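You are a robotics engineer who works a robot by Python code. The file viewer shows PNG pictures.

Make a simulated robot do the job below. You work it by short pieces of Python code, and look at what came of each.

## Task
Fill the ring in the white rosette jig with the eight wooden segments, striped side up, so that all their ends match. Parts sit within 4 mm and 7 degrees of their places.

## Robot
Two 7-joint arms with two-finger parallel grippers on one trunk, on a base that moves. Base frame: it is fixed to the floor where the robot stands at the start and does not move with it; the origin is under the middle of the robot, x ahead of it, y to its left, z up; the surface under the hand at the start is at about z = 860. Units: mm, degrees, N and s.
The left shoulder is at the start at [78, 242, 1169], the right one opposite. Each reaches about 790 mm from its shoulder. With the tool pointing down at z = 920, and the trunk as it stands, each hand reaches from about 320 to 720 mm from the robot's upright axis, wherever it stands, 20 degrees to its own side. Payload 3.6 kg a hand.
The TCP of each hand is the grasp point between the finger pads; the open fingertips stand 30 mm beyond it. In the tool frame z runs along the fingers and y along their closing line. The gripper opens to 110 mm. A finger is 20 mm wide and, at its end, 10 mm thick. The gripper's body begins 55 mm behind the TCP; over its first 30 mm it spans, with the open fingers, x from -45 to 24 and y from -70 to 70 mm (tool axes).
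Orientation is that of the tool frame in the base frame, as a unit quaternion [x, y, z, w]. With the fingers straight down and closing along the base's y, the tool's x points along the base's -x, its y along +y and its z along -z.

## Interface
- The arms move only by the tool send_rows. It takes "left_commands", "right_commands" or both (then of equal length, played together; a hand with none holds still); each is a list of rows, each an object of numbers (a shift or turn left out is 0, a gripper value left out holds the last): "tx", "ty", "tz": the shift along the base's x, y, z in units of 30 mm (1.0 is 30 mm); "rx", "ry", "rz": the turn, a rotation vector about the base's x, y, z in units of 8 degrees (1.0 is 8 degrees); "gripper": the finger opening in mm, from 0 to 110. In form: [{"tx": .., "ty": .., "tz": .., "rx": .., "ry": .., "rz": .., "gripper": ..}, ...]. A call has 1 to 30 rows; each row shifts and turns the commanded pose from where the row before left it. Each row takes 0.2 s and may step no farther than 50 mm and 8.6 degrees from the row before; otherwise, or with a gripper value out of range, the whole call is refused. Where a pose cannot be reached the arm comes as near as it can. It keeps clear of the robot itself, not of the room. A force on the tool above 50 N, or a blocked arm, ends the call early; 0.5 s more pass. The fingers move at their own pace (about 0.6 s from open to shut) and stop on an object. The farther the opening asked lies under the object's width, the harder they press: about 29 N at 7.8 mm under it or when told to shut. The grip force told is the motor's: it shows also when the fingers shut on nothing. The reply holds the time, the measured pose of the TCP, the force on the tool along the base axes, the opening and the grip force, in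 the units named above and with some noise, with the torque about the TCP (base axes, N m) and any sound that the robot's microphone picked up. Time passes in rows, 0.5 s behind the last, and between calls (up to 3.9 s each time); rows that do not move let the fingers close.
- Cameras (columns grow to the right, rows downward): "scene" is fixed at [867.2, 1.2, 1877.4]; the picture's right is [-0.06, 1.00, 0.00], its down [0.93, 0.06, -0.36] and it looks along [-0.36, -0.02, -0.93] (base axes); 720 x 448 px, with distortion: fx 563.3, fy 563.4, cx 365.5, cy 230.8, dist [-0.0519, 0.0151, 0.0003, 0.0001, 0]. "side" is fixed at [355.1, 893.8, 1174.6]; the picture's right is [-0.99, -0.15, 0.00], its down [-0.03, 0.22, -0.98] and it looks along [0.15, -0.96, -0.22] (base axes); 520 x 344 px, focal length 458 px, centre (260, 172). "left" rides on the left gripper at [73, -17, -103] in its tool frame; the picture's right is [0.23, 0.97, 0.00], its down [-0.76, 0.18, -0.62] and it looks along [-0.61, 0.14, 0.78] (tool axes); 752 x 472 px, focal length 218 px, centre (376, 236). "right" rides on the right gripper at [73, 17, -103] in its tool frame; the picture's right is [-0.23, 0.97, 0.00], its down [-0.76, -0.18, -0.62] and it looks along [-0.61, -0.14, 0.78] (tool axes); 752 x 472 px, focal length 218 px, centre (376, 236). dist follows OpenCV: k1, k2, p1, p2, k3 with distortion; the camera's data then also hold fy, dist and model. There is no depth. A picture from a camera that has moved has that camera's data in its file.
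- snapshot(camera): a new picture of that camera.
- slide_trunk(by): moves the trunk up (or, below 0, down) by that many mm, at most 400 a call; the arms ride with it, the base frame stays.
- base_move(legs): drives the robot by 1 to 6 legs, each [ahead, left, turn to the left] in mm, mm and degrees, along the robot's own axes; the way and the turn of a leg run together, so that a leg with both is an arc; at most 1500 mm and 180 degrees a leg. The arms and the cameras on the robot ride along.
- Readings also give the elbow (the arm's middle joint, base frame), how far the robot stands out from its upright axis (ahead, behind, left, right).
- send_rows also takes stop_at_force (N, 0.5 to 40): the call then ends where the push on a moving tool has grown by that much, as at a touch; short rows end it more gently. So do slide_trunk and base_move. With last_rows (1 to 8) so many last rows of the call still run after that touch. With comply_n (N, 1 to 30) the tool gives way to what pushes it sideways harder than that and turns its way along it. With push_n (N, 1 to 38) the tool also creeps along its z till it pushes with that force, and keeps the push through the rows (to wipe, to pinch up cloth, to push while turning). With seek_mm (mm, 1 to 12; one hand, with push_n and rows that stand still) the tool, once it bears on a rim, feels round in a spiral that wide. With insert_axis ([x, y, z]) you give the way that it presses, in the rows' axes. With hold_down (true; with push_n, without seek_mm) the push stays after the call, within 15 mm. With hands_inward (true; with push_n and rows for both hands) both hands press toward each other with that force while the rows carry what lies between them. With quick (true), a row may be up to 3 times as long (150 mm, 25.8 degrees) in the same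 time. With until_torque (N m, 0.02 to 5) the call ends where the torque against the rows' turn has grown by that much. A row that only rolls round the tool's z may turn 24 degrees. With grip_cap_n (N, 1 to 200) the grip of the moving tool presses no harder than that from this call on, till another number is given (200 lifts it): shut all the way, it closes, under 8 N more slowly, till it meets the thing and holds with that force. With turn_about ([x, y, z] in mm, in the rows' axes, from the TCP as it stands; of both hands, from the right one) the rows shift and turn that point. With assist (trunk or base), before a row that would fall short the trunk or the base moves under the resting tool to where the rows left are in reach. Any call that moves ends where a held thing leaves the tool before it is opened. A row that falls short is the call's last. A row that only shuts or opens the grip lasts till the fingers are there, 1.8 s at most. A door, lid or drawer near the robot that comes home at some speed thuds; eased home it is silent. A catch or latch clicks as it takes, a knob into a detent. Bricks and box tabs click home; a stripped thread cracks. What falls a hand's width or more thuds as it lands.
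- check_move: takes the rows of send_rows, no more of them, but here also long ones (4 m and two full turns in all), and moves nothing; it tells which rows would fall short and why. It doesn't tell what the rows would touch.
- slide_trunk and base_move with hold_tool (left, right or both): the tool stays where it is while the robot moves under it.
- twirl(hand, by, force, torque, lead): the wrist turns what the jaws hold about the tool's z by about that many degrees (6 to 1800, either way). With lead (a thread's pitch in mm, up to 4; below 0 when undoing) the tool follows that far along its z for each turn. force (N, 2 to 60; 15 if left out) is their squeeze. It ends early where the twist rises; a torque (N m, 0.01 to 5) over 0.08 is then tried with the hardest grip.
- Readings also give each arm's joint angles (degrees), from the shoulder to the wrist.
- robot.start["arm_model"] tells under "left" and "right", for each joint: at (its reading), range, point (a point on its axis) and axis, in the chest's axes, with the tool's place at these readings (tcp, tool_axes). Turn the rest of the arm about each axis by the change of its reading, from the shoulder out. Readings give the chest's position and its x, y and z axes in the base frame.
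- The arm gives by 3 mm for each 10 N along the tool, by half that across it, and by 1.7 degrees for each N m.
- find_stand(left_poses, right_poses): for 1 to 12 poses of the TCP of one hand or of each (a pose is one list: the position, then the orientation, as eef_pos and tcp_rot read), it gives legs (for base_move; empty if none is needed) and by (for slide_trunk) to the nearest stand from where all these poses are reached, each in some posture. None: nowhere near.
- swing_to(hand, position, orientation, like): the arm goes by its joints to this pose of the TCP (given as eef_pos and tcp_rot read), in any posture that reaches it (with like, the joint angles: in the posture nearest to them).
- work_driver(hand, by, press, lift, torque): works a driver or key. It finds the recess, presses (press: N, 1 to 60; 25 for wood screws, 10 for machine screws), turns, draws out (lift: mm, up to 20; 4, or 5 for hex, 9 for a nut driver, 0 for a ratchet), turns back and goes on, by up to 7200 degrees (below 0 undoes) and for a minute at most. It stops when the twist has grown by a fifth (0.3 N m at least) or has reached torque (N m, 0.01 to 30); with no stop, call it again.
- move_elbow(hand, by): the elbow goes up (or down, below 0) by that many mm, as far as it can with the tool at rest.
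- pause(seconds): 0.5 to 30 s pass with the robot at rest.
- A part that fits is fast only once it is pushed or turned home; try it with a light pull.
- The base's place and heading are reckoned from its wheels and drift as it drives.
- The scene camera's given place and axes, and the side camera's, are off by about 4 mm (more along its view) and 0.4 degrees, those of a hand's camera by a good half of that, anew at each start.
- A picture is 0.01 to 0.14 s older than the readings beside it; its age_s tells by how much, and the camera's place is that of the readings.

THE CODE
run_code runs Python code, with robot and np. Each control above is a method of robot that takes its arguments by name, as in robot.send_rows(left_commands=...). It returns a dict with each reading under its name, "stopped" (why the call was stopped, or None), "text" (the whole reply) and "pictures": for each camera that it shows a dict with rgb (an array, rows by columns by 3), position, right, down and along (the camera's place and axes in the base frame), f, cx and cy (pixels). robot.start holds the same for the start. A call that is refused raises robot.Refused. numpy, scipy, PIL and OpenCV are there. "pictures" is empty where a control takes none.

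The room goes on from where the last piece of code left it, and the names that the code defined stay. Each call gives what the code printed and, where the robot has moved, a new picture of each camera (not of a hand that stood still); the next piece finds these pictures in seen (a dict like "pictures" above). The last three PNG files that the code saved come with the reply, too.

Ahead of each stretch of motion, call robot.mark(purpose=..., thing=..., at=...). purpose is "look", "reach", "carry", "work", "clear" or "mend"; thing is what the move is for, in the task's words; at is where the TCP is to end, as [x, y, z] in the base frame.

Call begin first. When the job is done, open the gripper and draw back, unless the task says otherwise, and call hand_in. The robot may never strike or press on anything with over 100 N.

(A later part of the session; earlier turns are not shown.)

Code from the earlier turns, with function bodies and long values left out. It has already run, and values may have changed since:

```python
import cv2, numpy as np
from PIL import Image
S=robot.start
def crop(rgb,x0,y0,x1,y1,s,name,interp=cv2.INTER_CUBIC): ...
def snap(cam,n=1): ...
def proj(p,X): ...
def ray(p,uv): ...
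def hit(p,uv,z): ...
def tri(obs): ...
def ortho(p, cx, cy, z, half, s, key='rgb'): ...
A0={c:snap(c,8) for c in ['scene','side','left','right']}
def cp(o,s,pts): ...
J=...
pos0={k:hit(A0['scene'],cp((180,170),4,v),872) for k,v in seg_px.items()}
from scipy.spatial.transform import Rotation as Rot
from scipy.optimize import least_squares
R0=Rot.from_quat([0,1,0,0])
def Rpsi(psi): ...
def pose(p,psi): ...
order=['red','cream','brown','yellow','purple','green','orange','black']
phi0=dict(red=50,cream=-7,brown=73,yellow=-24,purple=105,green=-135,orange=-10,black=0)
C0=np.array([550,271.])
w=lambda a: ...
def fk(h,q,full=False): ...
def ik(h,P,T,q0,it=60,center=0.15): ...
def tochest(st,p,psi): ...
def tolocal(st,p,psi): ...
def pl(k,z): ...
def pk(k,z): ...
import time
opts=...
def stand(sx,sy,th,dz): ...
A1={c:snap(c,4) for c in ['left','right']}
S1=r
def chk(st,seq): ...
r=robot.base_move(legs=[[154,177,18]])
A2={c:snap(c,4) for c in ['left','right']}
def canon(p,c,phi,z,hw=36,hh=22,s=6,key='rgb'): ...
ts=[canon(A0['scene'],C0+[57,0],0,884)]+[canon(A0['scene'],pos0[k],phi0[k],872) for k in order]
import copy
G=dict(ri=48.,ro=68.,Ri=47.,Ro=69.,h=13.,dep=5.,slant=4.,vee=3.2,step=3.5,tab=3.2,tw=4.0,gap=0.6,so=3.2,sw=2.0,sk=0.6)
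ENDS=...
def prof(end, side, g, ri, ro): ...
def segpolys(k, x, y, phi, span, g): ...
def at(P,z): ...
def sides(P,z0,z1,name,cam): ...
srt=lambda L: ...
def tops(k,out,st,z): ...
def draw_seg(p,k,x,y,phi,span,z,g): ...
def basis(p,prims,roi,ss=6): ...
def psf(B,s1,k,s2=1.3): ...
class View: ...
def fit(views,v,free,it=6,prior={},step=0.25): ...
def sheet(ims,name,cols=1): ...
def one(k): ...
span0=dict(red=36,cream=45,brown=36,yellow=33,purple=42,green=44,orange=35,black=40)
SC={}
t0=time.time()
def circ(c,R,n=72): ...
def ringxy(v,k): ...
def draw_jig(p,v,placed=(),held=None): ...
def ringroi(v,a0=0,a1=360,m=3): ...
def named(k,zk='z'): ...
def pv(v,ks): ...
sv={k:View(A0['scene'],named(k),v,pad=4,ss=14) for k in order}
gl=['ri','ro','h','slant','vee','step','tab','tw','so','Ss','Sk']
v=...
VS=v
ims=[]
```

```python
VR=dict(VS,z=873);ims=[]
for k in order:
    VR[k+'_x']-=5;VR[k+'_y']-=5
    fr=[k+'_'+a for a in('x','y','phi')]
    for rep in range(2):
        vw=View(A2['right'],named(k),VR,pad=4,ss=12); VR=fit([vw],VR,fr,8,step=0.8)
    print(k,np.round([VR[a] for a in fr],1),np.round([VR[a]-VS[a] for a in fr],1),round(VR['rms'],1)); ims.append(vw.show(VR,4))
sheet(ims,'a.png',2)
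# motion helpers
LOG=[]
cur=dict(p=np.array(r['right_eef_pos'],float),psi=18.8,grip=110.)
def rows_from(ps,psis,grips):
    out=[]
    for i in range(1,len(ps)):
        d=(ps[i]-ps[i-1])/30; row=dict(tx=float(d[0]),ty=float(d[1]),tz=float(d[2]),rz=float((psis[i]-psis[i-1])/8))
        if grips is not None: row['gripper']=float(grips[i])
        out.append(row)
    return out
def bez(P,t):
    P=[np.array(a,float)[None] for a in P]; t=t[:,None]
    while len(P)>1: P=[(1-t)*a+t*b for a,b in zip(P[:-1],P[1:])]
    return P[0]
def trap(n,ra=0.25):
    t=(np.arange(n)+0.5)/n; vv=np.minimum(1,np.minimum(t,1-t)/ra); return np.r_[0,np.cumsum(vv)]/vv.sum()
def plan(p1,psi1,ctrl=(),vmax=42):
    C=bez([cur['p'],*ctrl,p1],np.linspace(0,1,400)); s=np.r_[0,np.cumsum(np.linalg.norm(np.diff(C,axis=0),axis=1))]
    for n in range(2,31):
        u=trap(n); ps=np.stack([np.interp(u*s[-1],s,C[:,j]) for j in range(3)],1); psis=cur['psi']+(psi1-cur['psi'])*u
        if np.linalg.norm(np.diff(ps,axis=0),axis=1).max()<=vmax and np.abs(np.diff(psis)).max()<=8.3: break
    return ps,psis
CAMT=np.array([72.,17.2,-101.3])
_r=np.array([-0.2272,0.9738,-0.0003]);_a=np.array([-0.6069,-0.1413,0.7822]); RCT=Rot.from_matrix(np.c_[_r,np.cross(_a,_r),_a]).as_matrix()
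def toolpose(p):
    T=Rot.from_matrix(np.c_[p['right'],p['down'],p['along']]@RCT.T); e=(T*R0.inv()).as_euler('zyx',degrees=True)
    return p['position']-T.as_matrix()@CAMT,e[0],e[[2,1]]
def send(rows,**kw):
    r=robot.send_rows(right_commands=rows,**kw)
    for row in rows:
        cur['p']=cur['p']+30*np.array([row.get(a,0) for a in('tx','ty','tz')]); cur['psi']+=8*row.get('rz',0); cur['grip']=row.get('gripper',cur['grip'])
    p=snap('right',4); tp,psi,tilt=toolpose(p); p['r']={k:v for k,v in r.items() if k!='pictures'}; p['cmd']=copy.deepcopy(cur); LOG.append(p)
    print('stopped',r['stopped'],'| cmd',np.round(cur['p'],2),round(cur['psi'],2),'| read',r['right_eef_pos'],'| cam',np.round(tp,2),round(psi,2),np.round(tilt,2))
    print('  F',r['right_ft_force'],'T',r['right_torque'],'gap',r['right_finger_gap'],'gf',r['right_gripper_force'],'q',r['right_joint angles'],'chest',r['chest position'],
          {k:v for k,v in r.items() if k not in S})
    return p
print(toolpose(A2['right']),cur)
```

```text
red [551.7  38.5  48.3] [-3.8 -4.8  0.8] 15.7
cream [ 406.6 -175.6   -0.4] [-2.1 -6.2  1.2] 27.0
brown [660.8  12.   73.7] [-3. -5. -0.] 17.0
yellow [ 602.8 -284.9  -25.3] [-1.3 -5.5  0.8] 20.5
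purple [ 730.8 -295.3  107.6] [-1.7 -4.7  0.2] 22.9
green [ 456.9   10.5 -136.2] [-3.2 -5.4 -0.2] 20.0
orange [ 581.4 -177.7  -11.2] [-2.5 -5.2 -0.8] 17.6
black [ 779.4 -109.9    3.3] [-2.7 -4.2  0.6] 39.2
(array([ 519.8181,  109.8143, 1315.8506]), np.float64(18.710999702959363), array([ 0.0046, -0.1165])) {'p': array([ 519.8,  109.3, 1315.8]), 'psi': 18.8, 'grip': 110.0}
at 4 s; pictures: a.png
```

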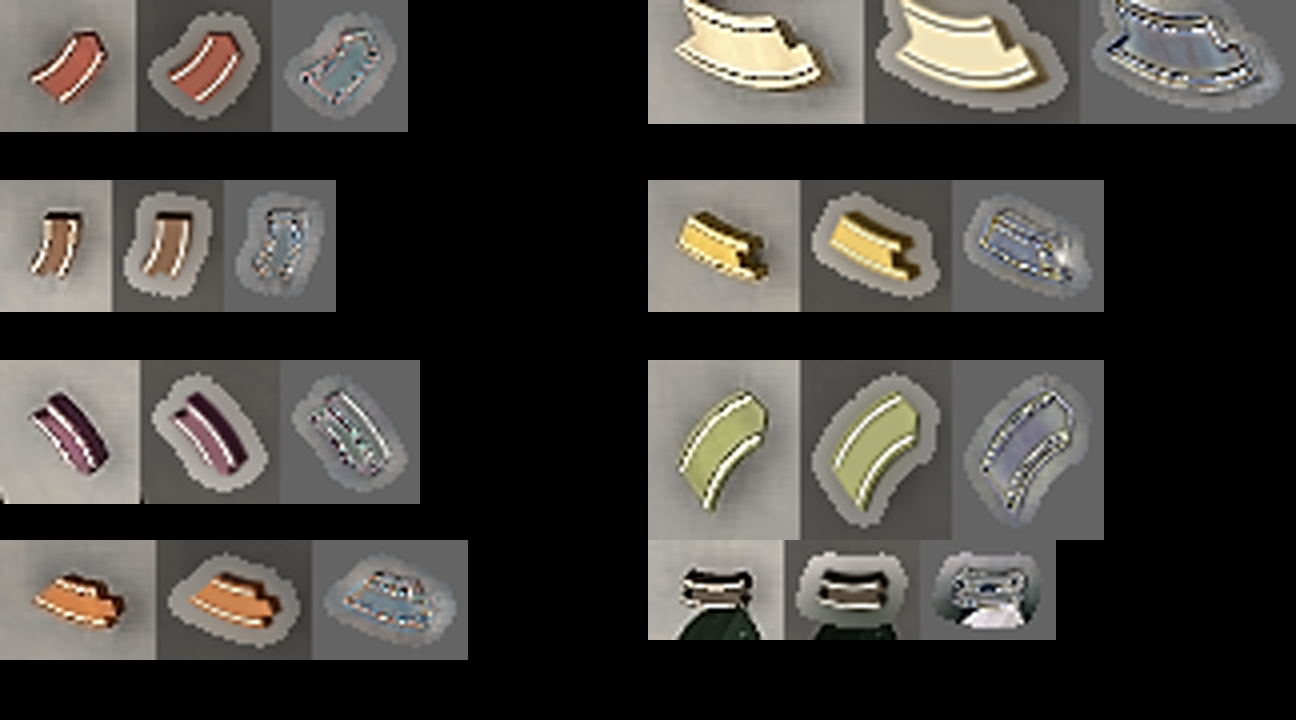

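```python
GOFF=dict(red=-1,cream=0,brown=0,yellow=1,purple=1,green=1,orange=0.9,black=0)
PSI={k:(a,b) for k,a,b in opts}
def near(a,ref,m=180): return ref+(a-ref+m/2)%m-m/2
U=lambda a:np.array([np.cos(np.radians(a)),np.sin(np.radians(a))])
def graspof(k,x,y,phi):
    c=np.array([x,y])-57.8*U(phi); a=phi+GOFF[k]
    return c+57.25*U(a),near(a-90,PSI[k][0])
k='red'; xy,psi=graspof(k,VR[k+'_x'],VR[k+'_y'],47.9)
ps,psis=plan([*xy,935],psi,ctrl=[[*xy,1100]])
gr=np.interp(np.arange(len(ps)),[0,len(ps)-4],[110,40])
rows=rows_from(ps,psis,gr); print(len(rows),robot.check_move(right_commands=rows)['text'])
robot.mark(purpose='reach',thing='red wooden segment',at=[float(xy[0]),float(xy[1]),896])
p=send(rows)
```

```text
13 every row is in reach
stopped None | cmd [552.11  37.46 935.  ] -43.1 | read [553.0, 38.9, 933.9] | cam [552.01  41.18 934.38] -43.13 [-0.25 -0.01]
  F [1.0, -0.8, 0.3] T [0.0, 0.0, -0.02] gap 39.8 gf 0.2 q [78.6, 63.2, -102.6, 119.5, -134.7, 84.2, -81.9] chest [144.2, 203.8, 1280.7] {"right joints allow a turn about the tool's z of": [280.0, -100.0]}
at 7 s; pictures: scene, right, side
```

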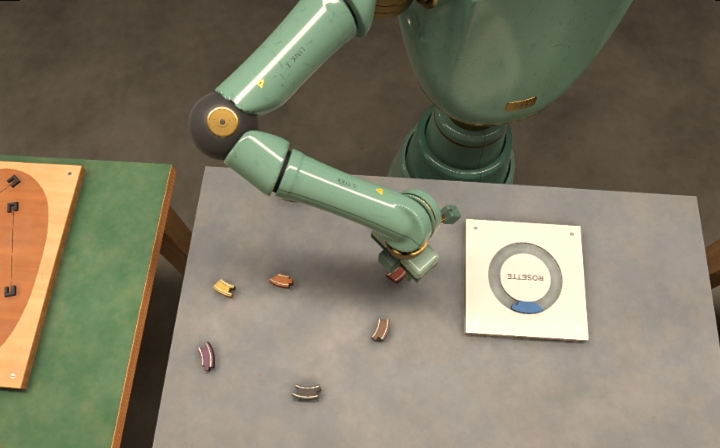

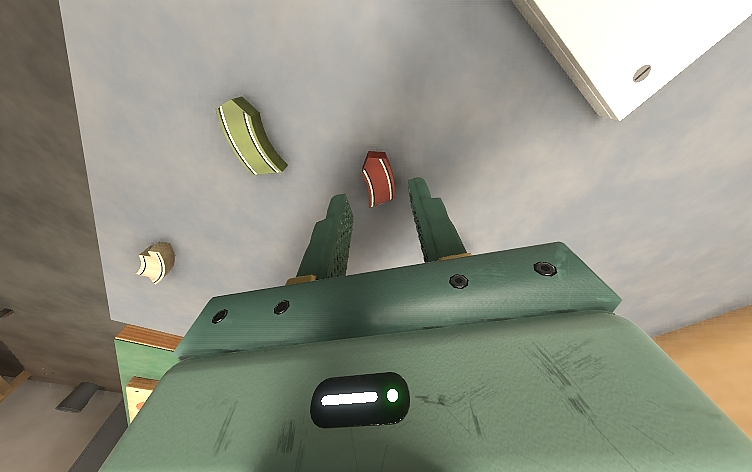

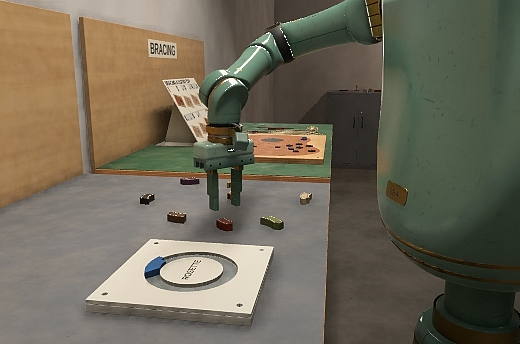

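```python
print(p['r']['text'])
for rr in [S,S1,r,p['r']]:
    P_,T_=fk('right',rr['right_joint angles']); ca=np.array(rr['chest axes']).T
    print(np.array(rr['chest position'])+ca@P_-rr['right_eef_pos'], (Rot.from_quat(rr['right_tcp_rot'])*R0.inv()).as_euler('zyx',degrees=True))
H_red=p
crop(p['rgb'],300,130,470,260,6,'a.png',cv2.INTER_LANCZOS4)
v=dict(VR); hv={}
for rep in range(2):
  for k in ['red','green']:
    hv[k]=View(p,named(k),v,pad=5,ss=10); v=fit([hv[k]],v,[k+'_'+a for a in('x','y','phi')],8,step=0.8 if rep==0 else 0.3)
gl=['ri','ro','h','slant','vee','so','sw','sk','se','Hs','Hk']
for rep in range(3):
    v=fit(list(hv.values()),v,gl+[k+'_'+a for k in hv for a in('x','y','phi','span')],4,step=0.2)
pv(v,gl)
for k in hv: pv(v,[k+'_'+a for a in('x','y','phi','span')])
sheet([hv[k].show(v,5) for k in hv],'b.png'); VH=v
```

```text
time_s: 7.5
left_eef_pos: [515.7, 581.0, 1315.1]
left_tcp_rot: [-0.164, 0.986, 0.001, 0.001]
left_ft_force: [-0.2, -0.8, -0.1]
left_torque: [-0.01, 0.04, -0.01]
left_finger_gap: 109.8
left_gripper_force: 0.2
left_joint angles: [133.4, 34.2, -111.4, 76.7, 163.0, -123.5, 82.0]
left_elbow: [241.6, 653.0, 1444.5]
right_eef_pos: [553.0, 38.9, 933.9]
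right_tcp_rot: [0.367, 0.93, -0.001, 0.002]
right_ft_force: [1.0, -0.8, 0.3]
right_torque: [0.0, 0.0, -0.02]
right_finger_gap: 39.8
right_gripper_force: 0.2
right_joint angles: [78.6, 63.2, -102.6, 119.5, -134.7, 84.2, -81.9]
right_elbow: [473.2, -218.4, 1228.7]
right joints allow a turn about the tool's z of: [280.0, -100.0]
trunk travel left (down, up): [-394.0, 369.0]
robot x, y, heading: [120.7, 196.5, 18.5]
stands out: [552.0, 311.0, 470.0, 576.0]
chest position: [144.2, 203.8, 1280.7]
chest axes: [[0.9443, 0.32, -0.0767], [-0.321, 0.9471, 0.0001], [0.0727, 0.0245, 0.9971]]
[0.0721 0.0608 0.1264] [ 0.  0. -0.]
[0.314  0.2044 0.2713] [ 0.      0.     -0.1146]
[-0.9447  0.3593  1.6108] [18.7552  0.     -0.    ]
[-0.6353 -0.3207  0.1058] [-43.071   -0.1712  -0.1908]
{'ri': 45.62, 'ro': 69.09, 'h': 14.91, 'slant': 5.66, 'vee': 3.07, 'so': 4.12, 'sw': 0.99, 'sk': 1.29, 'se': 1.38, 'Hs': 0.21, 'Hk': 0.07, 'rms': 26.59}
{'red_x': 554.27, 'red_y': 40.66, 'red_phi': 48.13, 'red_span': 37.89, 'rms': 26.59}
{'green_x': 457.71, 'green_y': 12.08, 'green_phi': -136.41, 'green_span': 48.86, 'rms': 26.59}
at 7 s; pictures: a.png, b.png
```

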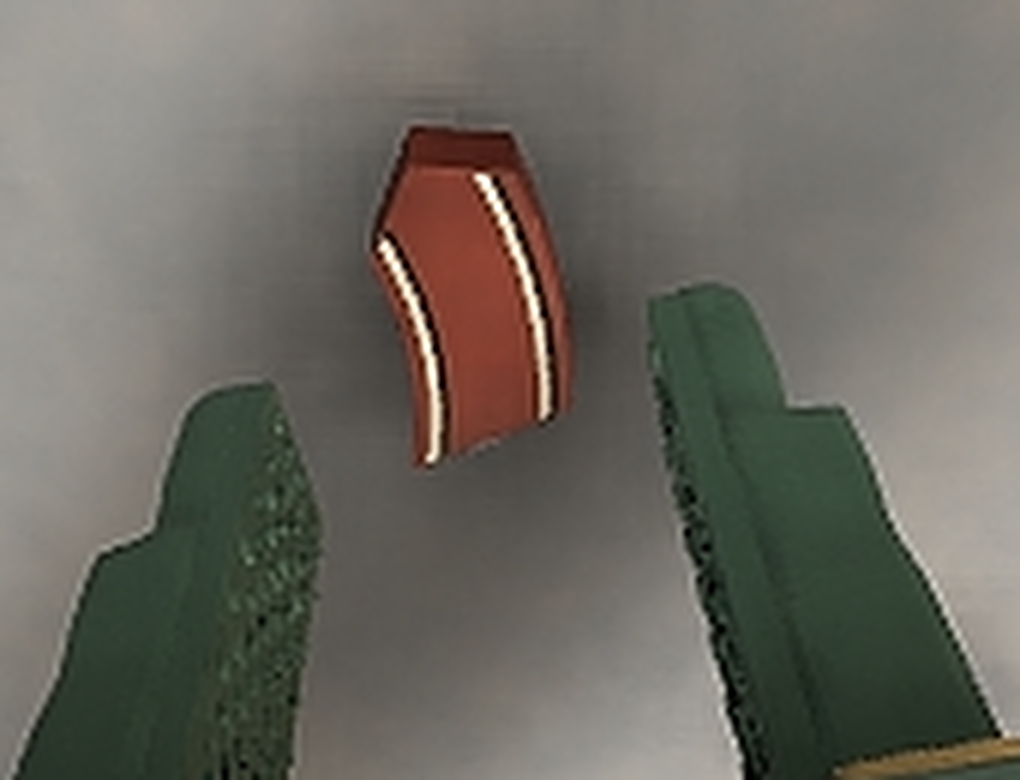

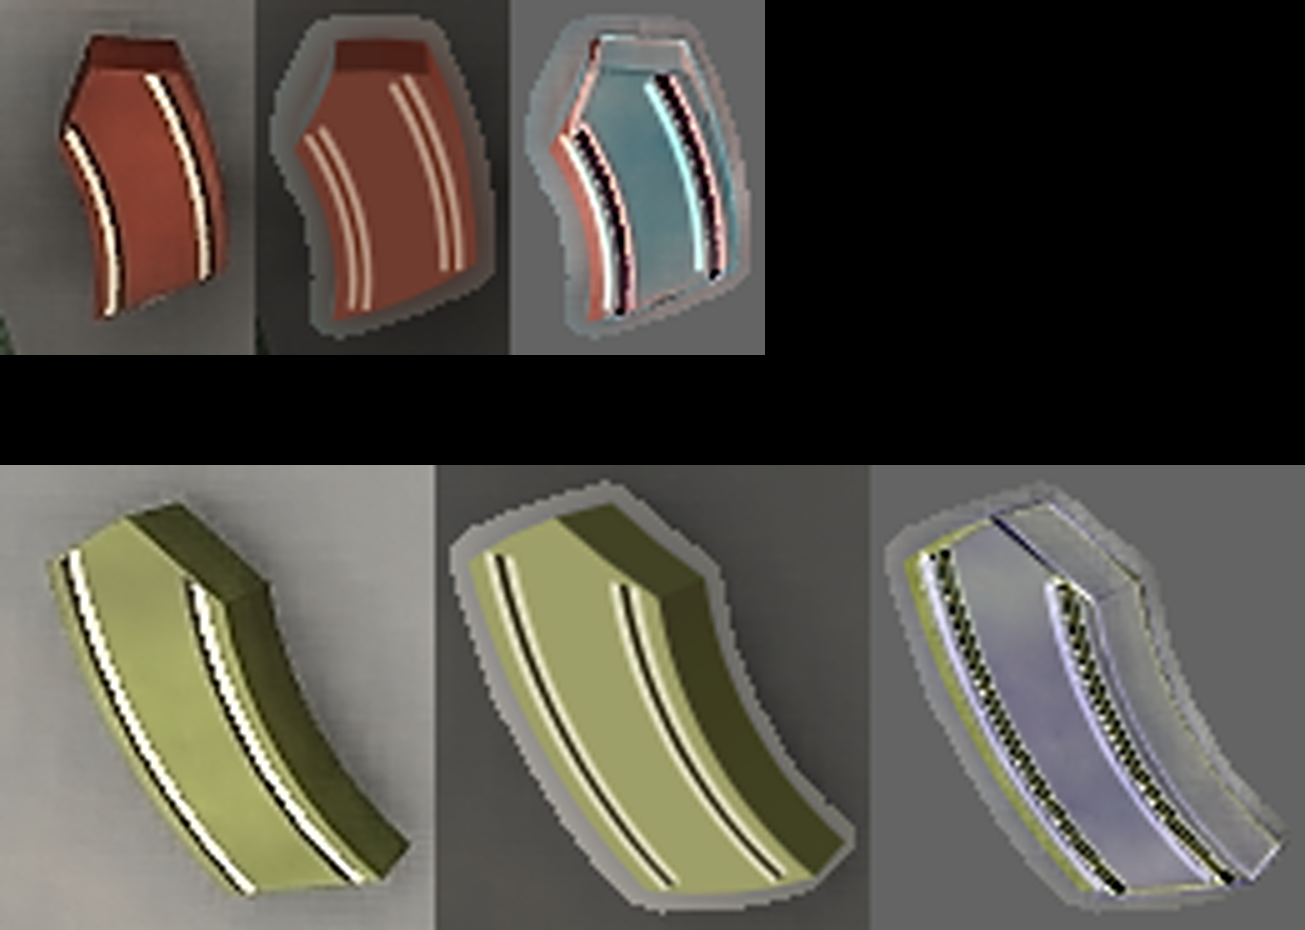

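```python
pl_=snap('left'); print(pl_['position'],A2['left']['position'],pl_['along'],A2['left']['along'])
def segpolys(k,x,y,phi,span,g):
    rm=g['rm']; hw=(g['bw'] if k=='blue' else g['w'])/2; ri,ro=rm-hw,rm+hw
    a=np.radians(phi); c=np.array([x-rm*np.cos(a),y-rm*np.sin(a)]); hs=np.radians(span)/2
    e0=np.array(prof(ENDS[k][0],-1,g,ri,ro),float); e1=np.array(prof(ENDS[k][1],1,g,ri,ro),float)
    e0[:,1]=a-hs+e0[:,1]/rm; e1[:,1]=a+hs+e1[:,1]/rm
    arc=lambda r,t0,t1:np.stack([np.full(13,r),np.linspace(t0,t1,13)],1)
    xy=lambda P:c+P[:,:1]*np.stack([np.cos(P[:,1]),np.sin(P[:,1])],1)
    if STRAIGHT:
        cut=lambda e,t:e[[0,-1]] if t=='slant' else e[[0,2,4]] if t=='vee' else e
        e0=cut(e0,ENDS[k][0][0]);e1=cut(e1,ENDS[k][1][0])
    out=xy(np.vstack([e0,arc(ro,e0[-1,1],e1[-1,1])[1:-1],e1[::-1],arc(ri,e1[0,1],e0[0,1])[1:-1]]))
    st=[]
    if k!='blue':
        for kind,off,hw in (('k',(g['sw']+g['sk'])/2,g['sk']/2),('w',0,g['sw']/2)):
            for rc in (rm+g['s1']+off,rm+g['s2']+off):
                t0=np.interp(rc,e0[:,0],e0[:,1])+g['se']/rc; t1=np.interp(rc,e1[:,0],e1[:,1])-g['se']/rc
                st.append((kind,xy(np.vstack([arc(rc+hw,t0,t1),arc(rc-hw,t1,t0)]))))
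    return out,st
for STRAIGHT in (True,False):
    v=dict(VH,rm=58,w=21.5,bw=22,s1=-8,s2=6.5,sw=1.8,sk=1.0,se=0.5,Hs=0.45,Hk=0.5,h=14)
    gl=['w','h','slant','vee','s1','s2','sw','sk','se','Hs','Hk']
    for k in hv: v=fit([hv[k]],v,[k+'_'+a for a in('x','y','phi')],8,step=0.4)
    for rep in range(3):
        v=fit(list(hv.values()),v,gl+[k+'_'+a for k in hv for a in('x','y','phi','span')],4,step=0.2)
    pv(v,gl)
    for k in hv: pv(v,[k+'_'+a for a in('x','y','phi','span')])
sheet([hv[k].show(v,5) for k in hv],'b.png'); VH=v
# camera in the tool frame
PT=dict(position=CAMT,right=RCT[:,0],down=RCT[:,1],along=RCT[:,2],f=218.5,cx=376,cy=236)
for z in (26,28,30): print(z,hit(PT,cp((300,130),6,[(272,383),(322,520),(648,298)]),z))
crop(A2['right']['rgb'],240,140,530,270,4,'a.png',cv2.INTER_LANCZOS4)
```

```text
[ 453.4  541.3 1417.1] [ 453.3  539.6 1418. ] [ 0.5284  0.3308 -0.7819] [ 0.5289  0.3297 -0.782 ]
{'w': 22.21, 'h': 14.73, 'slant': 5.74, 'vee': 3.68, 's1': -8.32, 's2': 6.92, 'sw': 1.52, 'sk': 1.01, 'se': 0.35, 'Hs': -0.29, 'Hk': 0.64, 'rms': 16.75}
{'red_x': 554.87, 'red_y': 40.97, 'red_phi': 47.91, 'red_span': 38.29, 'rms': 16.75}
{'green_x': 458.5, 'green_y': 12.18, 'green_phi': -135.83, 'green_span': 47.93, 'rms': 16.75}
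{'w': 22.07, 'h': 14.77, 'slant': 5.69, 'vee': 3.55, 's1': -8.25, 's2': 7.0, 'sw': 1.49, 'sk': 1.02, 'se': 0.5, 'Hs': -1.44, 'Hk': 0.62, 'rms': 16.82}
{'red_x': 554.68, 'red_y': 41.04, 'red_phi': 48.31, 'red_span': 37.8, 'rms': 16.82}
{'green_x': 458.51, 'green_y': 12.28, 'green_phi': -135.88, 'green_span': 48.06, 'rms': 16.82}
26 [[ 11.973  -17.3409  26.    ]
 [ -6.0883 -17.2072  26.    ]
 [ 12.4084  23.3567  26.    ]]
28 [[ 11.0299 -17.8835  28.    ]
 [ -7.3151 -17.7477  28.    ]
 [ 11.4722  23.4534  28.    ]]
30 [[ 10.0869 -18.4262  30.    ]
 [ -8.542  -18.2883  30.    ]
 [ 10.5359  23.5502  30.    ]]
at 7 s; pictures: b.png, a.png
```

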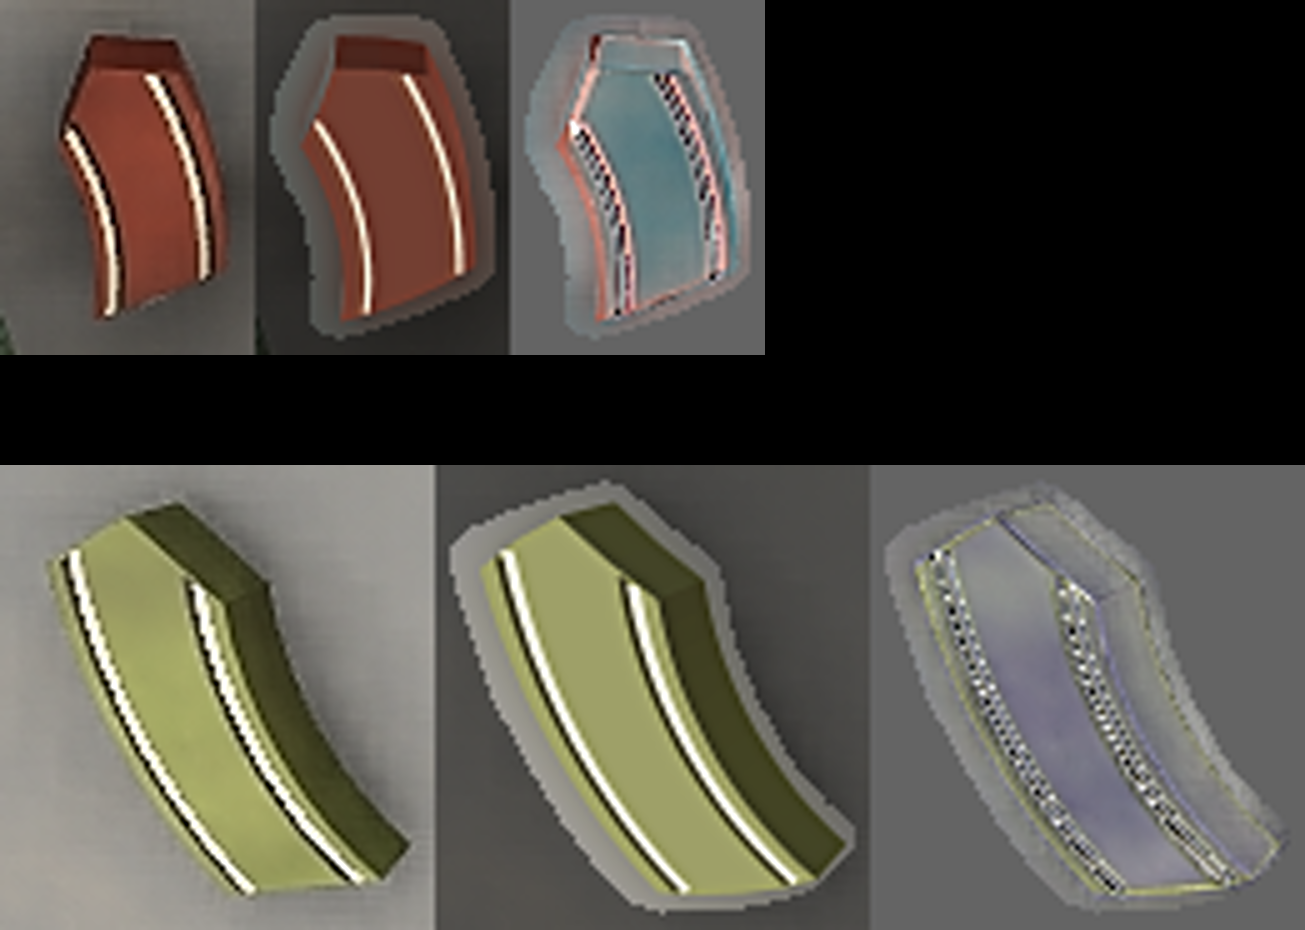

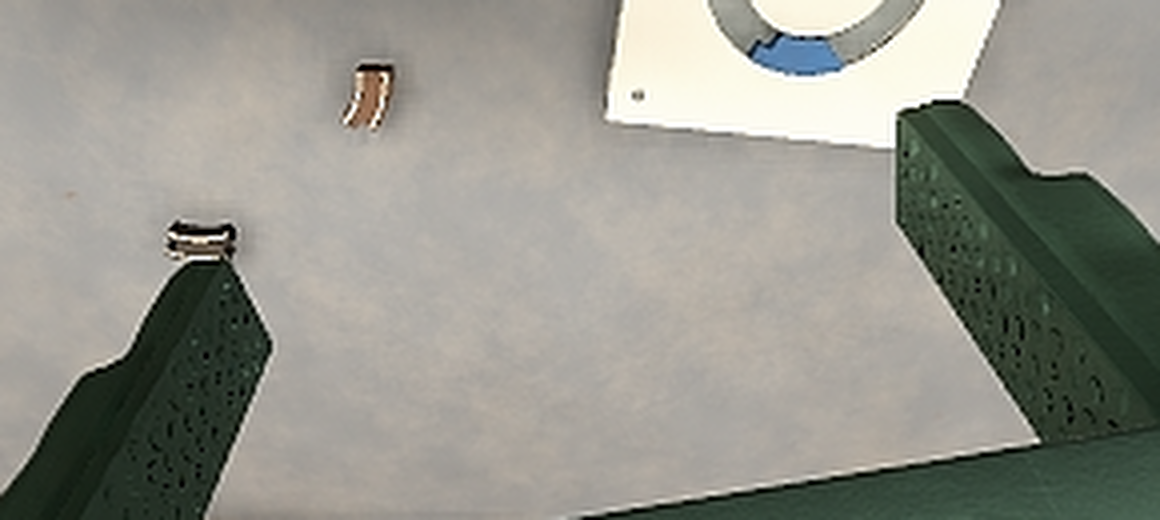

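```python
F40=cp((300,130),6,[(272,383),(322,520),(648,298)])
F110=cp((240,140),4,[(227,259),(272,345),(897,112),(896,220)])
for z in (26,28,30):
    a=hit(PT,F40,z);b=hit(PT,F110,z); print(z,b[:,:2].round(1).tolist(),(b[:3]-a)[:,:2].round(2).tolist())
STRAIGHT=False
G2=dict(VH); 
for a in ['w','h','slant','vee','s1','s2']: G2[a]=VH[a]/1.035
G2.update(Hs=0.3,Hk=0.65,sw=1.5,sk=1.0)
# centre observations of the segments in all views
views={'scene':A0['scene'],'side':A0['side'],'L0':A0['left'],'L1':A1['left'],'R0':A0['right'],'R1':A1['right'],'R2':A2['right'],'R3':H_red}
vis={'scene':order,'side':['red','green','brown','cream','black','orange'],'L0':['green','red','orange','yellow','purple'],'L1':['green','red','orange','yellow','purple','brown'],
     'R0':['cream','green','orange','yellow'],'R1':['cream','green','orange','yellow','purple'],'R2':order[:-1],'R3':['red','green','cream']}
OBS={}; FV={}
for nm,pp in views.items():
    v=dict(G2,z=874)
    for k in vis[nm]:
        src=VS if nm in('scene','side') else VR
        for a in('x','y','phi'): v[k+'_'+a]=src[k+'_'+a]
        v[k+'_span']=VS[k+'_span']
        if nm[0]=='L': v[k+'_y']-=5; v[k+'_x']+=3
        if nm=='R3': v['z']=878.5; v[k+'_y']+=4
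        fr=[k+'_x',k+'_y',k+'_phi'] if nm!='side' else [k+'_x','z']
        if nm=='scene': fr+=[k+'_span']
        if nm=='side': v['z']=876
        for rep in range(3):
            vw=View(pp,named(k),v,pad=4,ss=10); v=fit([vw],v,fr,6,step=(1.5,0.8,0.4)[rep])
        OBS[nm,k]=proj(pp,[v[k+'_x'],v[k+'_y'],v['z']]); print(nm,k,np.round([v[a] for a in fr],1),round(v['rms'],1))
    FV[nm]=v
```

```text
26 [[11.6, -51.4], [-6.5, -51.5], [12.1, 57.1], [-6.3, 57.2]] [[-0.35, -34.1], [-0.46, -34.31], [-0.33, 33.71]]
28 [[10.7, -52.5], [-7.8, -52.6], [11.1, 57.7], [-7.6, 57.8]] [[-0.36, -34.64], [-0.46, -34.84], [-0.33, 34.24]]
30 [[9.7, -53.6], [-9.0, -53.7], [10.2, 58.3], [-8.8, 58.5]] [[-0.37, -35.18], [-0.47, -35.38], [-0.34, 34.77]]
scene red [556.5  44.   47.2  36. ] 8.5
scene cream [ 409.1 -169.2   -1.5   44.6] 9.9
scene brown [664.3  17.9  73.7  38.8] 9.1
scene yellow [ 605.  -279.3  -25.6   31.6] 9.9
scene purple [ 732.7 -289.5  107.2   41.1] 9.7
scene green [ 460.    15.8 -136.2   46.5] 7.7
scene orange [ 584.6 -172.4   -9.7   32.5] 8.3
scene black [ 783.1 -105.4    3.    40.5] 12.2
side red [557.5 880.3] 12.8
side green [461.2 880.3] 12.7
side brown [665.8 880.5] 17.8
side cream [409.9 881. ] 12.9
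side black [783.7 881.8] 15.9
side orange [585.4 881.7] 21.0
L0 green [ 458.8    4.5 -136.7] 14.9
L0 red [555.1  32.8  47.9] 14.8
L0 orange [ 584.2 -185.4   -9.7] 16.0
L0 yellow [ 605.  -293.5  -24.6] 17.7
L0 purple [ 733.4 -303.9  106.6] 15.0
L1 green [ 459.4    3.2 -136.7] 15.2
L1 red [555.9  31.4  47.6] 14.8
L1 orange [ 584.6 -186.6   -9.2] 14.0
L1 yellow [ 605.3 -294.7  -24.5] 15.5
L1 purple [ 734.  -305.1  106.3] 14.6
L1 brown [664.6   4.4  73.7] 14.0
R0 cream [ 408.4 -174.1   -1.8] 19.8
R0 green [ 459.    11.7 -136.1] 15.4
R0 orange [ 583.7 -176.7   -9.6] 15.9
R0 yellow [ 604.8 -283.3  -25. ] 12.2
R1 cream [ 408.8 -174.1   -2.3] 19.5
R1 green [ 459.4   11.8 -135.7] 14.7
R1 orange [ 584.3 -176.7   -9.7] 14.5
R1 yellow [ 605.4 -283.4  -24.3] 11.9
R1 purple [ 734.1 -293.   106.1] 14.2
R2 red [552.3  39.   47.9] 14.1
R2 cream [ 406.2 -175.4   -1.3] 19.5
R2 brown [660.8  12.7  73.6] 15.7
R2 yellow [ 603.  -284.6  -24.5] 18.0
R2 purple [ 730.3 -294.1  107.4] 17.5
R2 green [ 456.2   10.2 -136.3] 16.9
R2 orange [ 581.8 -177.8  -10. ] 15.7
R3 red [554.3  43.8  47.9] 14.9
R3 green [ 460.4   15.4 -135.8] 15.9
R3 cream [ 410.4 -167.2   -1.6] 15.8
at 7 s; pictures: none, as the robot has not moved
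```

```python
for nm,key in [('scene','scene'),('side','side'),('L0','left'),('R0','right')]:
    for i in range(4): OBS[nm,'J%d'%i]=J[key][i]
def cornerfit(pp,uv):
    g=cv2.cvtColor(pp['rgb'],cv2.COLOR_RGB2GRAY).astype(np.float32)
    return cv2.cornerSubPix(g,np.array([uv],np.float32).reshape(-1,1,2),(5,5),(1,1),(3,50,1e-3)).reshape(2)
for i,uv in enumerate([(408,60),(517,73),None,(392,170)]):
    if uv: OBS['R2','J%d'%i]=cornerfit(A2['right'],uv)
OBS['R3','J0']=cornerfit(H_red,(619,121)); print(hit(H_red,OBS['R3','J0'],880))
OBS['R3','J3']=OBS.pop(('R3','J0'))
pts=order+['J%d'%i for i in range(4)]
X0=np.array([[VS[k+'_x'],VS[k+'_y']] for k in order]+[[440,160],[440,380],[660,380],[660,160]])
hvn=['L0','L1','R0','R1','R2','R3']
def corr(pp,d,dw=np.zeros(6)):
    Rc=np.c_[pp['right'],pp['down'],pp['along']]; R2_=Rot.from_rotvec(np.radians(dw[3:])).as_matrix()@Rc@Rot.from_rotvec(np.radians(d[3:])).as_matrix()
    return dict(pp,position=pp['position']+Rc@d[:3]+dw[:3],right=R2_[:,0],down=R2_[:,1],along=R2_[:,2])
def bares(x):
    cam=dict(zip(['scene','side','L','R'],x[:24].reshape(4,6))); dr=x[24:27]; zs,zj=x[27:29]; fw,fg=x[29:31]; X=x[31:55].reshape(-1,2); nz=dict(zip(hvn,x[55:].reshape(-1,6)))
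    o=[cam['scene']/[4,4,7,.4,.4,.4],cam['side']/[4,4,7,.4,.4,.4],cam['L']/[2.2,2.2,3.5,.22,.22,.22],cam['R']/[2.2,2.2,3.5,.22,.22,.22],dr/[5,5,.5],[fg/0.6]]+[n/[.8,.8,.8,.06,.06,.06] for n in nz.values()]
    pc={nm:corr(pp,cam[nm if nm in cam else nm[0]],nz.get(nm,np.zeros(6))) for nm,pp in views.items()}
    for (nm,k),uv in OBS.items():
        P=np.r_[X[pts.index(k)],zj if k[0]=='J' else zs]
        if nm in('R2','R3'): P=Rot.from_euler('z',dr[2],degrees=True).apply(P-[120,197,0])+[120+dr[0],197+dr[1],0]
        o.append((proj(pc[nm],P)-uv)/(0.45 if k[0]=='J' else 0.2))
    pt=corr(PT,cam['R'])
    o.append(((proj(pt,[[fw,-19.9-fg,30],[-fw,-19.9-fg,30],[fw,19.9+fg,30]])-F40)/0.7).ravel())
    o.append(((proj(pt,[[fw,-54.9-fg,30],[-fw,-54.9-fg,30],[fw,54.9+fg,30],[-fw,54.9+fg,30]])-F110)/0.7).ravel())
    return np.concatenate(o)
sol=least_squares(bares,np.r_[np.zeros(27),875,880,9.5,0,X0.ravel(),np.zeros(36)]); x=sol.x
sd=np.sqrt(np.diag(np.linalg.inv(sol.jac.T@sol.jac)))
print(x[:24].reshape(4,6).round(2),sd[18:24].round(2)); print('drift',x[24:27],'zs,zj',x[27:29],sd[27:29],'fw',x[29:31],'rms',np.sqrt(np.mean(sol.fun**2))); print(x[31:55].reshape(-1,2).round(1)); print(x[55:].reshape(-1,6).round(2))
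PTC=corr(PT,x[18:24]); print(PTC)
```

```text
[656.9902 164.7378 880.    ]
[[-2.68 -0.05  2.35  0.01 -0.24 -0.04]
 [ 1.99  1.8   9.52 -0.21 -0.01 -0.19]
 [ 0.79  0.43  1.59 -0.01  0.31  0.12]
 [-2.15  0.9   2.66  0.08 -0.03  0.1 ]] [0.29 0.33 1.   0.09 0.09 0.09]
drift [-1.8311  1.2128  0.0637] zs,zj [873.5943 875.5754] [1.3297 1.3476] fw [9.3136 0.495 ] rms 0.5385864624394637
[[ 556.    37. ]
 [ 409.3 -176.6]
 [ 664.1   10.7]
 [ 605.3 -286. ]
 [ 732.7 -296. ]
 [ 460.1    8.5]
 [ 584.6 -179.4]
 [ 782.6 -111.9]
 [ 441.7  160.2]
 [ 442.7  380.8]
 [ 661.   380.2]
 [ 660.5  159.9]]
[[ 0.13 -0.22  0.2   0.   -0.01  0.  ]
 [-0.06  0.34 -0.23  0.02  0.01  0.  ]
 [ 0.1   0.24  0.33 -0.03  0.01 -0.  ]
 [-0.15 -0.1  -0.16 -0.01  0.01 -0.  ]
 [ 0.35  0.97  0.39  0.04 -0.02 -0.02]
 [-0.3  -1.   -0.41  0.02 -0.02  0.03]]
{'position': array([ 70.1885,  14.5662, -99.7774]), 'right': array([-0.2289,  0.9735, -0.001 ]), 'down': array([-0.7621, -0.1798, -0.622 ]), 'along': array([-0.6056, -0.1416,  0.7831]), 'f': 218.5, 'cx': 376, 'cy': 236}
at 7 s; pictures: none, as the robot has not moved
```

```python
def cam_at(p,pos=None,psi=None,tilt=(0,0)):
    pos=p['cmd']['p'] if pos is None else pos; psi=p['cmd']['psi'] if psi is None else psi
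    T=(Rot.from_euler('xy',tilt,degrees=True)*Rpsi(psi)).as_matrix()
    return dict(p,position=np.array(pos)+T@PTC['position'],right=T@PTC['right'],down=T@PTC['down'],along=T@PTC['along'])
def segpolys(k,x,y,phi,span,g):
    rm=g['rm']; ri,ro=(rm-g['bwi'],rm+g['bwo']) if k=='blue' else (rm-g['wi'],rm+g['wo'])
    a=np.radians(phi); c=np.array([x-rm*np.cos(a),y-rm*np.sin(a)]); hs=np.radians(span)/2
    e0=np.array(prof(ENDS[k][0],-1,g,ri,ro),float); e1=np.array(prof(ENDS[k][1],1,g,ri,ro),float)
    e0[:,1]=a-hs+(e0[:,1]+g.get(k+'_e0',0))/rm; e1[:,1]=a+hs+(e1[:,1]+g.get(k+'_e1',0))/rm
    arc=lambda r,t0,t1:(lambda t:np.c_[np.full(len(t),r),t])((lambda lo,hi:np.r_[lo,a+0.05*np.arange(np.ceil((lo-a)/0.05),(hi-a)/0.05),hi])(min(t0,t1),max(t0,t1))[::1 if t1>t0 else -1])
    xy=lambda P:c+P[:,:1]*np.stack([np.cos(P[:,1]),np.sin(P[:,1])],1)
    out=xy(np.vstack([e0,arc(ro,e0[-1,1],e1[-1,1])[1:-1],e1[::-1],arc(ri,e1[0,1],e0[0,1])[1:-1]]))
    st=[]
    if k!='blue':
        for kind,off,hw in (('k',(g['sw']+g['sk'])/2,g['sk']/2),('w',0,g['sw']/2)):
            for rc in (rm+g['s0']-g['sd']+off,rm+g['s0']+g['sd']+off):
                t0=np.interp(rc,e0[:,0],e0[:,1])+g['se']/rc; t1=np.interp(rc,e1[:,0],e1[:,1])-g['se']/rc
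                st.append((kind,xy(np.vstack([arc(rc+hw,t0,t1),arc(rc-hw,t1,t0)]))))
    return out,st
def absorb(v,k):
    e0,e1=v.get(k+'_e0',0),v.get(k+'_e1',0); rm=v['rm']; c=np.array([v[k+'_x'],v[k+'_y']])-rm*U(v[k+'_phi'])
    v[k+'_phi']+=np.degrees((e0+e1)/2/rm); v[k+'_span']+=np.degrees((e1-e0)/rm); v[k+'_x'],v[k+'_y']=c+rm*U(v[k+'_phi']); v[k+'_e0']=v[k+'_e1']=0
pc=cam_at(H_red,pos=H_red['cmd']['p']-[0,0,0.5])
v=dict(VR,**{a:VH[a] for a in('h','slant','vee','sw','sk','se','rm')}); v.update(z=874,wi=10.3,wo=10.3,bwi=11,bwo=11,s0=-1,sd=7.5,Hs=0.3,Hk=0.65)
ks=['red','green','cream']; hv={}
for k in ks:
    v[k+'_e0']=v[k+'_e1']=0
    for rep in range(3):
        hv[k]=View(pc,named(k),v,pad=5,ss=12); v=fit([hv[k]],v,[k+'_'+a for a in('x','y','phi')],8,step=(1.5,0.8,0.3)[rep])
gl=['wi','wo','h','slant','vee','sd','sw','sk','se','Hk']
for rep in range(4):
    v=fit(list(hv.values()),v,gl,3,step=0.25)
    for k in ks: v=fit([hv[k]],v,[k+'_e0',k+'_e1'],4,step=0.3); absorb(v,k); v=fit([hv[k]],v,[k+'_x',k+'_y',k+'_phi'],4,step=0.25)
pv(v,gl)
for k in hv: pv(v,[k+'_'+a for a in('x','y','phi','span')])
sheet([hv[k].show(v,5) for k in hv],'b.png'); VH=v
```

```text
{'wi': 11.22, 'wo': 10.29, 'h': 14.71, 'slant': 5.8, 'vee': 3.77, 'sd': 7.47, 'sw': 1.49, 'sk': 0.86, 'se': 0.43, 'Hk': 0.54, 'rms': 14.74}
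{'red_x': 554.66, 'red_y': 36.77, 'red_phi': 48.19, 'red_span': 36.56, 'rms': 14.74}
{'green_x': 458.55, 'green_y': 7.16, 'green_phi': -135.77, 'green_span': 47.36, 'rms': 14.74}
{'cream_x': 408.95, 'cream_y': -176.46, 'cream_phi': -1.43, 'cream_span': 45.39, 'rms': 14.74}
at 7 s; pictures: b.png
```

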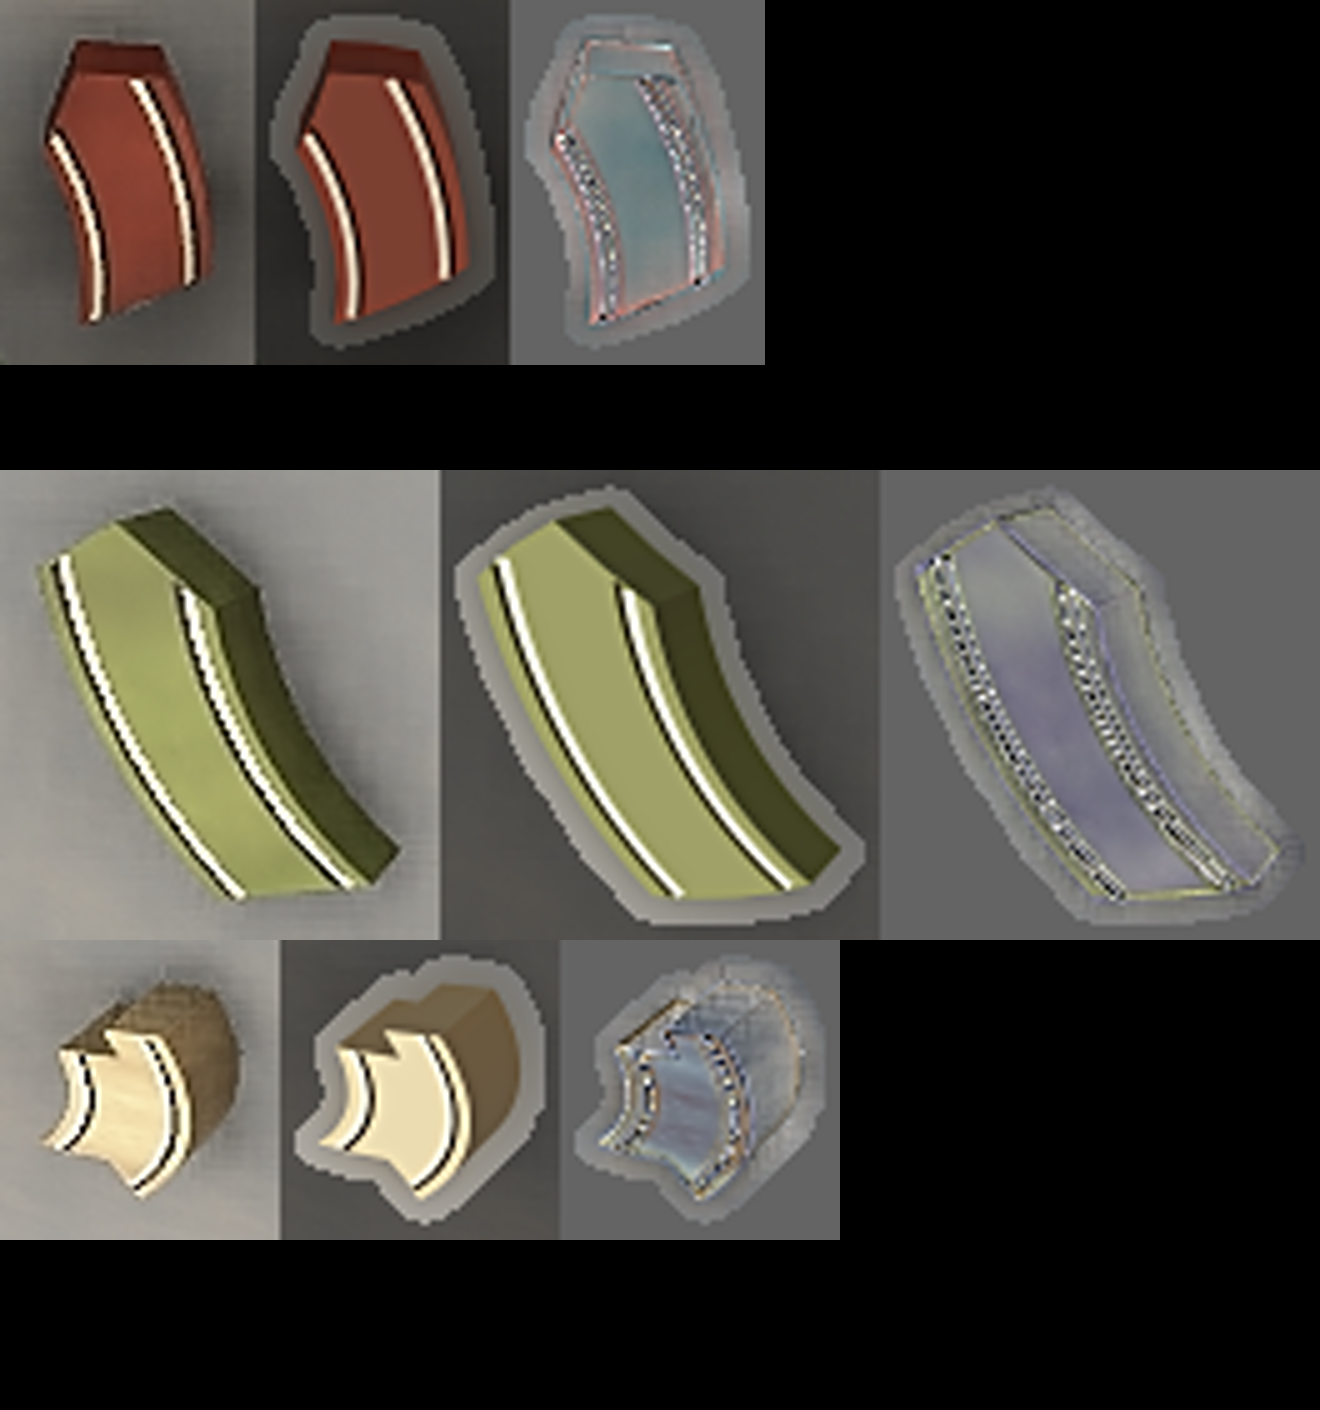

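```python
YCC=np.array([[.299,.587,.114],[.5,-.419,-.081],[-.169,-.331,.5]],np.float32)*np.array([[1.5],[2.5],[2.5]],np.float32)
def gb(B,s): return cv2.GaussianBlur(B,(0,0),s)
def _res(s,v):
    B,names=basis(s.p,s.drawf(s.p,v),s.roi,s.ss); ex=[]
    for i,nm in enumerate(names):
        b=B[...,i]
        if nm in('bg','plate','floor','isle') or nm.endswith('_top'):
            if b[s.m].sum()<30: continue
            ex+=[b*s.gx,b*s.gy]
            if nm in('bg','floor'): ex+=[b*gb(1-b,4)]
            if nm in('plate','floor','isle'): ex+=[b*s.gx**2,b*s.gy**2,b*s.gx*s.gy,b*s.gx**3,b*s.gy**3,b*s.gx**2*s.gy,b*s.gx*s.gy**2]
    B=np.dstack([B]+ex); B=np.ascontiguousarray(B[...,np.abs(B[s.m]).sum(0)>1e-3])
    if not hasattr(s,'Y'): s.Y=gb(s.I@YCC.T,0.7)
    BL=gb(psf(B,v[s.pre+'s'],v[s.pre+'k']),0.7); BC=gb(B,1.05); o=[]
    for Bx,ch in((BL,[0]),(BC,[1,2])):
        A=Bx[s.m].astype(np.float64); c=np.linalg.solve(A.T@A+0.005*np.eye(A.shape[1]),A.T@s.Y[s.m][:,ch]); o.append(A@c)
    s.M=np.hstack(o); return (s.M-s.Y[s.m]).ravel()
def _show(s,v,sc=5):
    s.res(v); I=s.Y@np.linalg.inv(YCC).T; M=I*0.5; M[s.m]=s.M@np.linalg.inv(YCC).T; D=128+3*(M-I); D[~s.m]=100
    return cv2.resize(np.clip(np.hstack([s.I,M,D]),0,255).astype(np.uint8),None,fx=sc,fy=sc,interpolation=cv2.INTER_CUBIC)
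View.res=_res; View.show=_show
v=dict(VH)
for rep in range(4):
    v=fit(list(hv.values()),v,gl,3,step=0.25)
    for k in ks: v=fit([hv[k]],v,[k+'_e0',k+'_e1'],4,step=0.3); absorb(v,k); v=fit([hv[k]],v,[k+'_x',k+'_y',k+'_phi'],4,step=0.25)
pv(v,gl)
for k in hv: pv(v,[k+'_'+a for a in('x','y','phi','span')])
sheet([hv[k].show(v,4) for k in hv],'b.png'); VH=v
ims=[]
cams={'side':corr(A0['side'],x[6:12]),'L0':corr(A0['left'],x[12:18]),'R0':corr(A0['right'],x[18:24]),'L2':corr(A2['left'],x[12:18])}
BA=x.copy()
for nm,pp in cams.items():
    u=dict(VH,jx=551.4,jy=270.2,jz=875.6,bh=5,blue_phi=-0.5,blue_span=42,Ri=47,Ro=69,dep=5,step=3.8)
    if nm=='L2': u['jx']-=2;u['jy']+=2
    for rep in range(3):
        vw=View(pp,draw_jig,u,pad=3,ss=8,roif=ringroi(u)); fr=['jx','jy']+(['Ri','Ro','dep','bh','blue_phi','blue_span'] if rep else []); u=fit([vw],u,fr,5,step=(1.2,0.6,0.4)[rep])
    print(nm,end=' ');pv(u,fr); ims.append(vw.show(u,3))
sheet(ims,'a.png')
```

```text
{'wi': 11.26, 'wo': 10.25, 'h': 14.95, 'slant': 5.8, 'vee': 3.72, 'sd': 7.49, 'sw': 1.36, 'sk': 0.98, 'se': 0.43, 'Hk': 0.44, 'rms': 7.45}
{'red_x': 554.65, 'red_y': 36.82, 'red_phi': 48.17, 'red_span': 36.37, 'rms': 7.45}
{'green_x': 458.45, 'green_y': 7.25, 'green_phi': -135.93, 'green_span': 47.16, 'rms': 7.45}
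{'cream_x': 408.97, 'cream_y': -176.5, 'cream_phi': -1.49, 'cream_span': 45.46, 'rms': 7.45}
side {'jx': 552.07, 'jy': 269.31, 'Ri': 46.94, 'Ro': 69.3, 'dep': 5.32, 'bh': 4.56, 'blue_phi': -0.42, 'blue_span': 43.02, 'rms': 5.89}
L0 {'jx': 551.79, 'jy': 270.0, 'Ri': 46.83, 'Ro': 69.28, 'dep': 7.55, 'bh': 2.36, 'blue_phi': -0.89, 'blue_span': 41.88, 'rms': 4.37}
R0 {'jx': 551.94, 'jy': 270.91, 'Ri': 46.88, 'Ro': 69.08, 'dep': 4.34, 'bh': 4.23, 'blue_phi': -0.84, 'blue_span': 42.89, 'rms': 5.36}
L2 {'jx': 550.67, 'jy': 266.92, 'Ri': 47.12, 'Ro': 69.67, 'dep': 5.47, 'bh': 2.81, 'blue_phi': -0.76, 'blue_span': 43.11, 'rms': 4.02}
at 7 s; pictures: b.png, a.png
```

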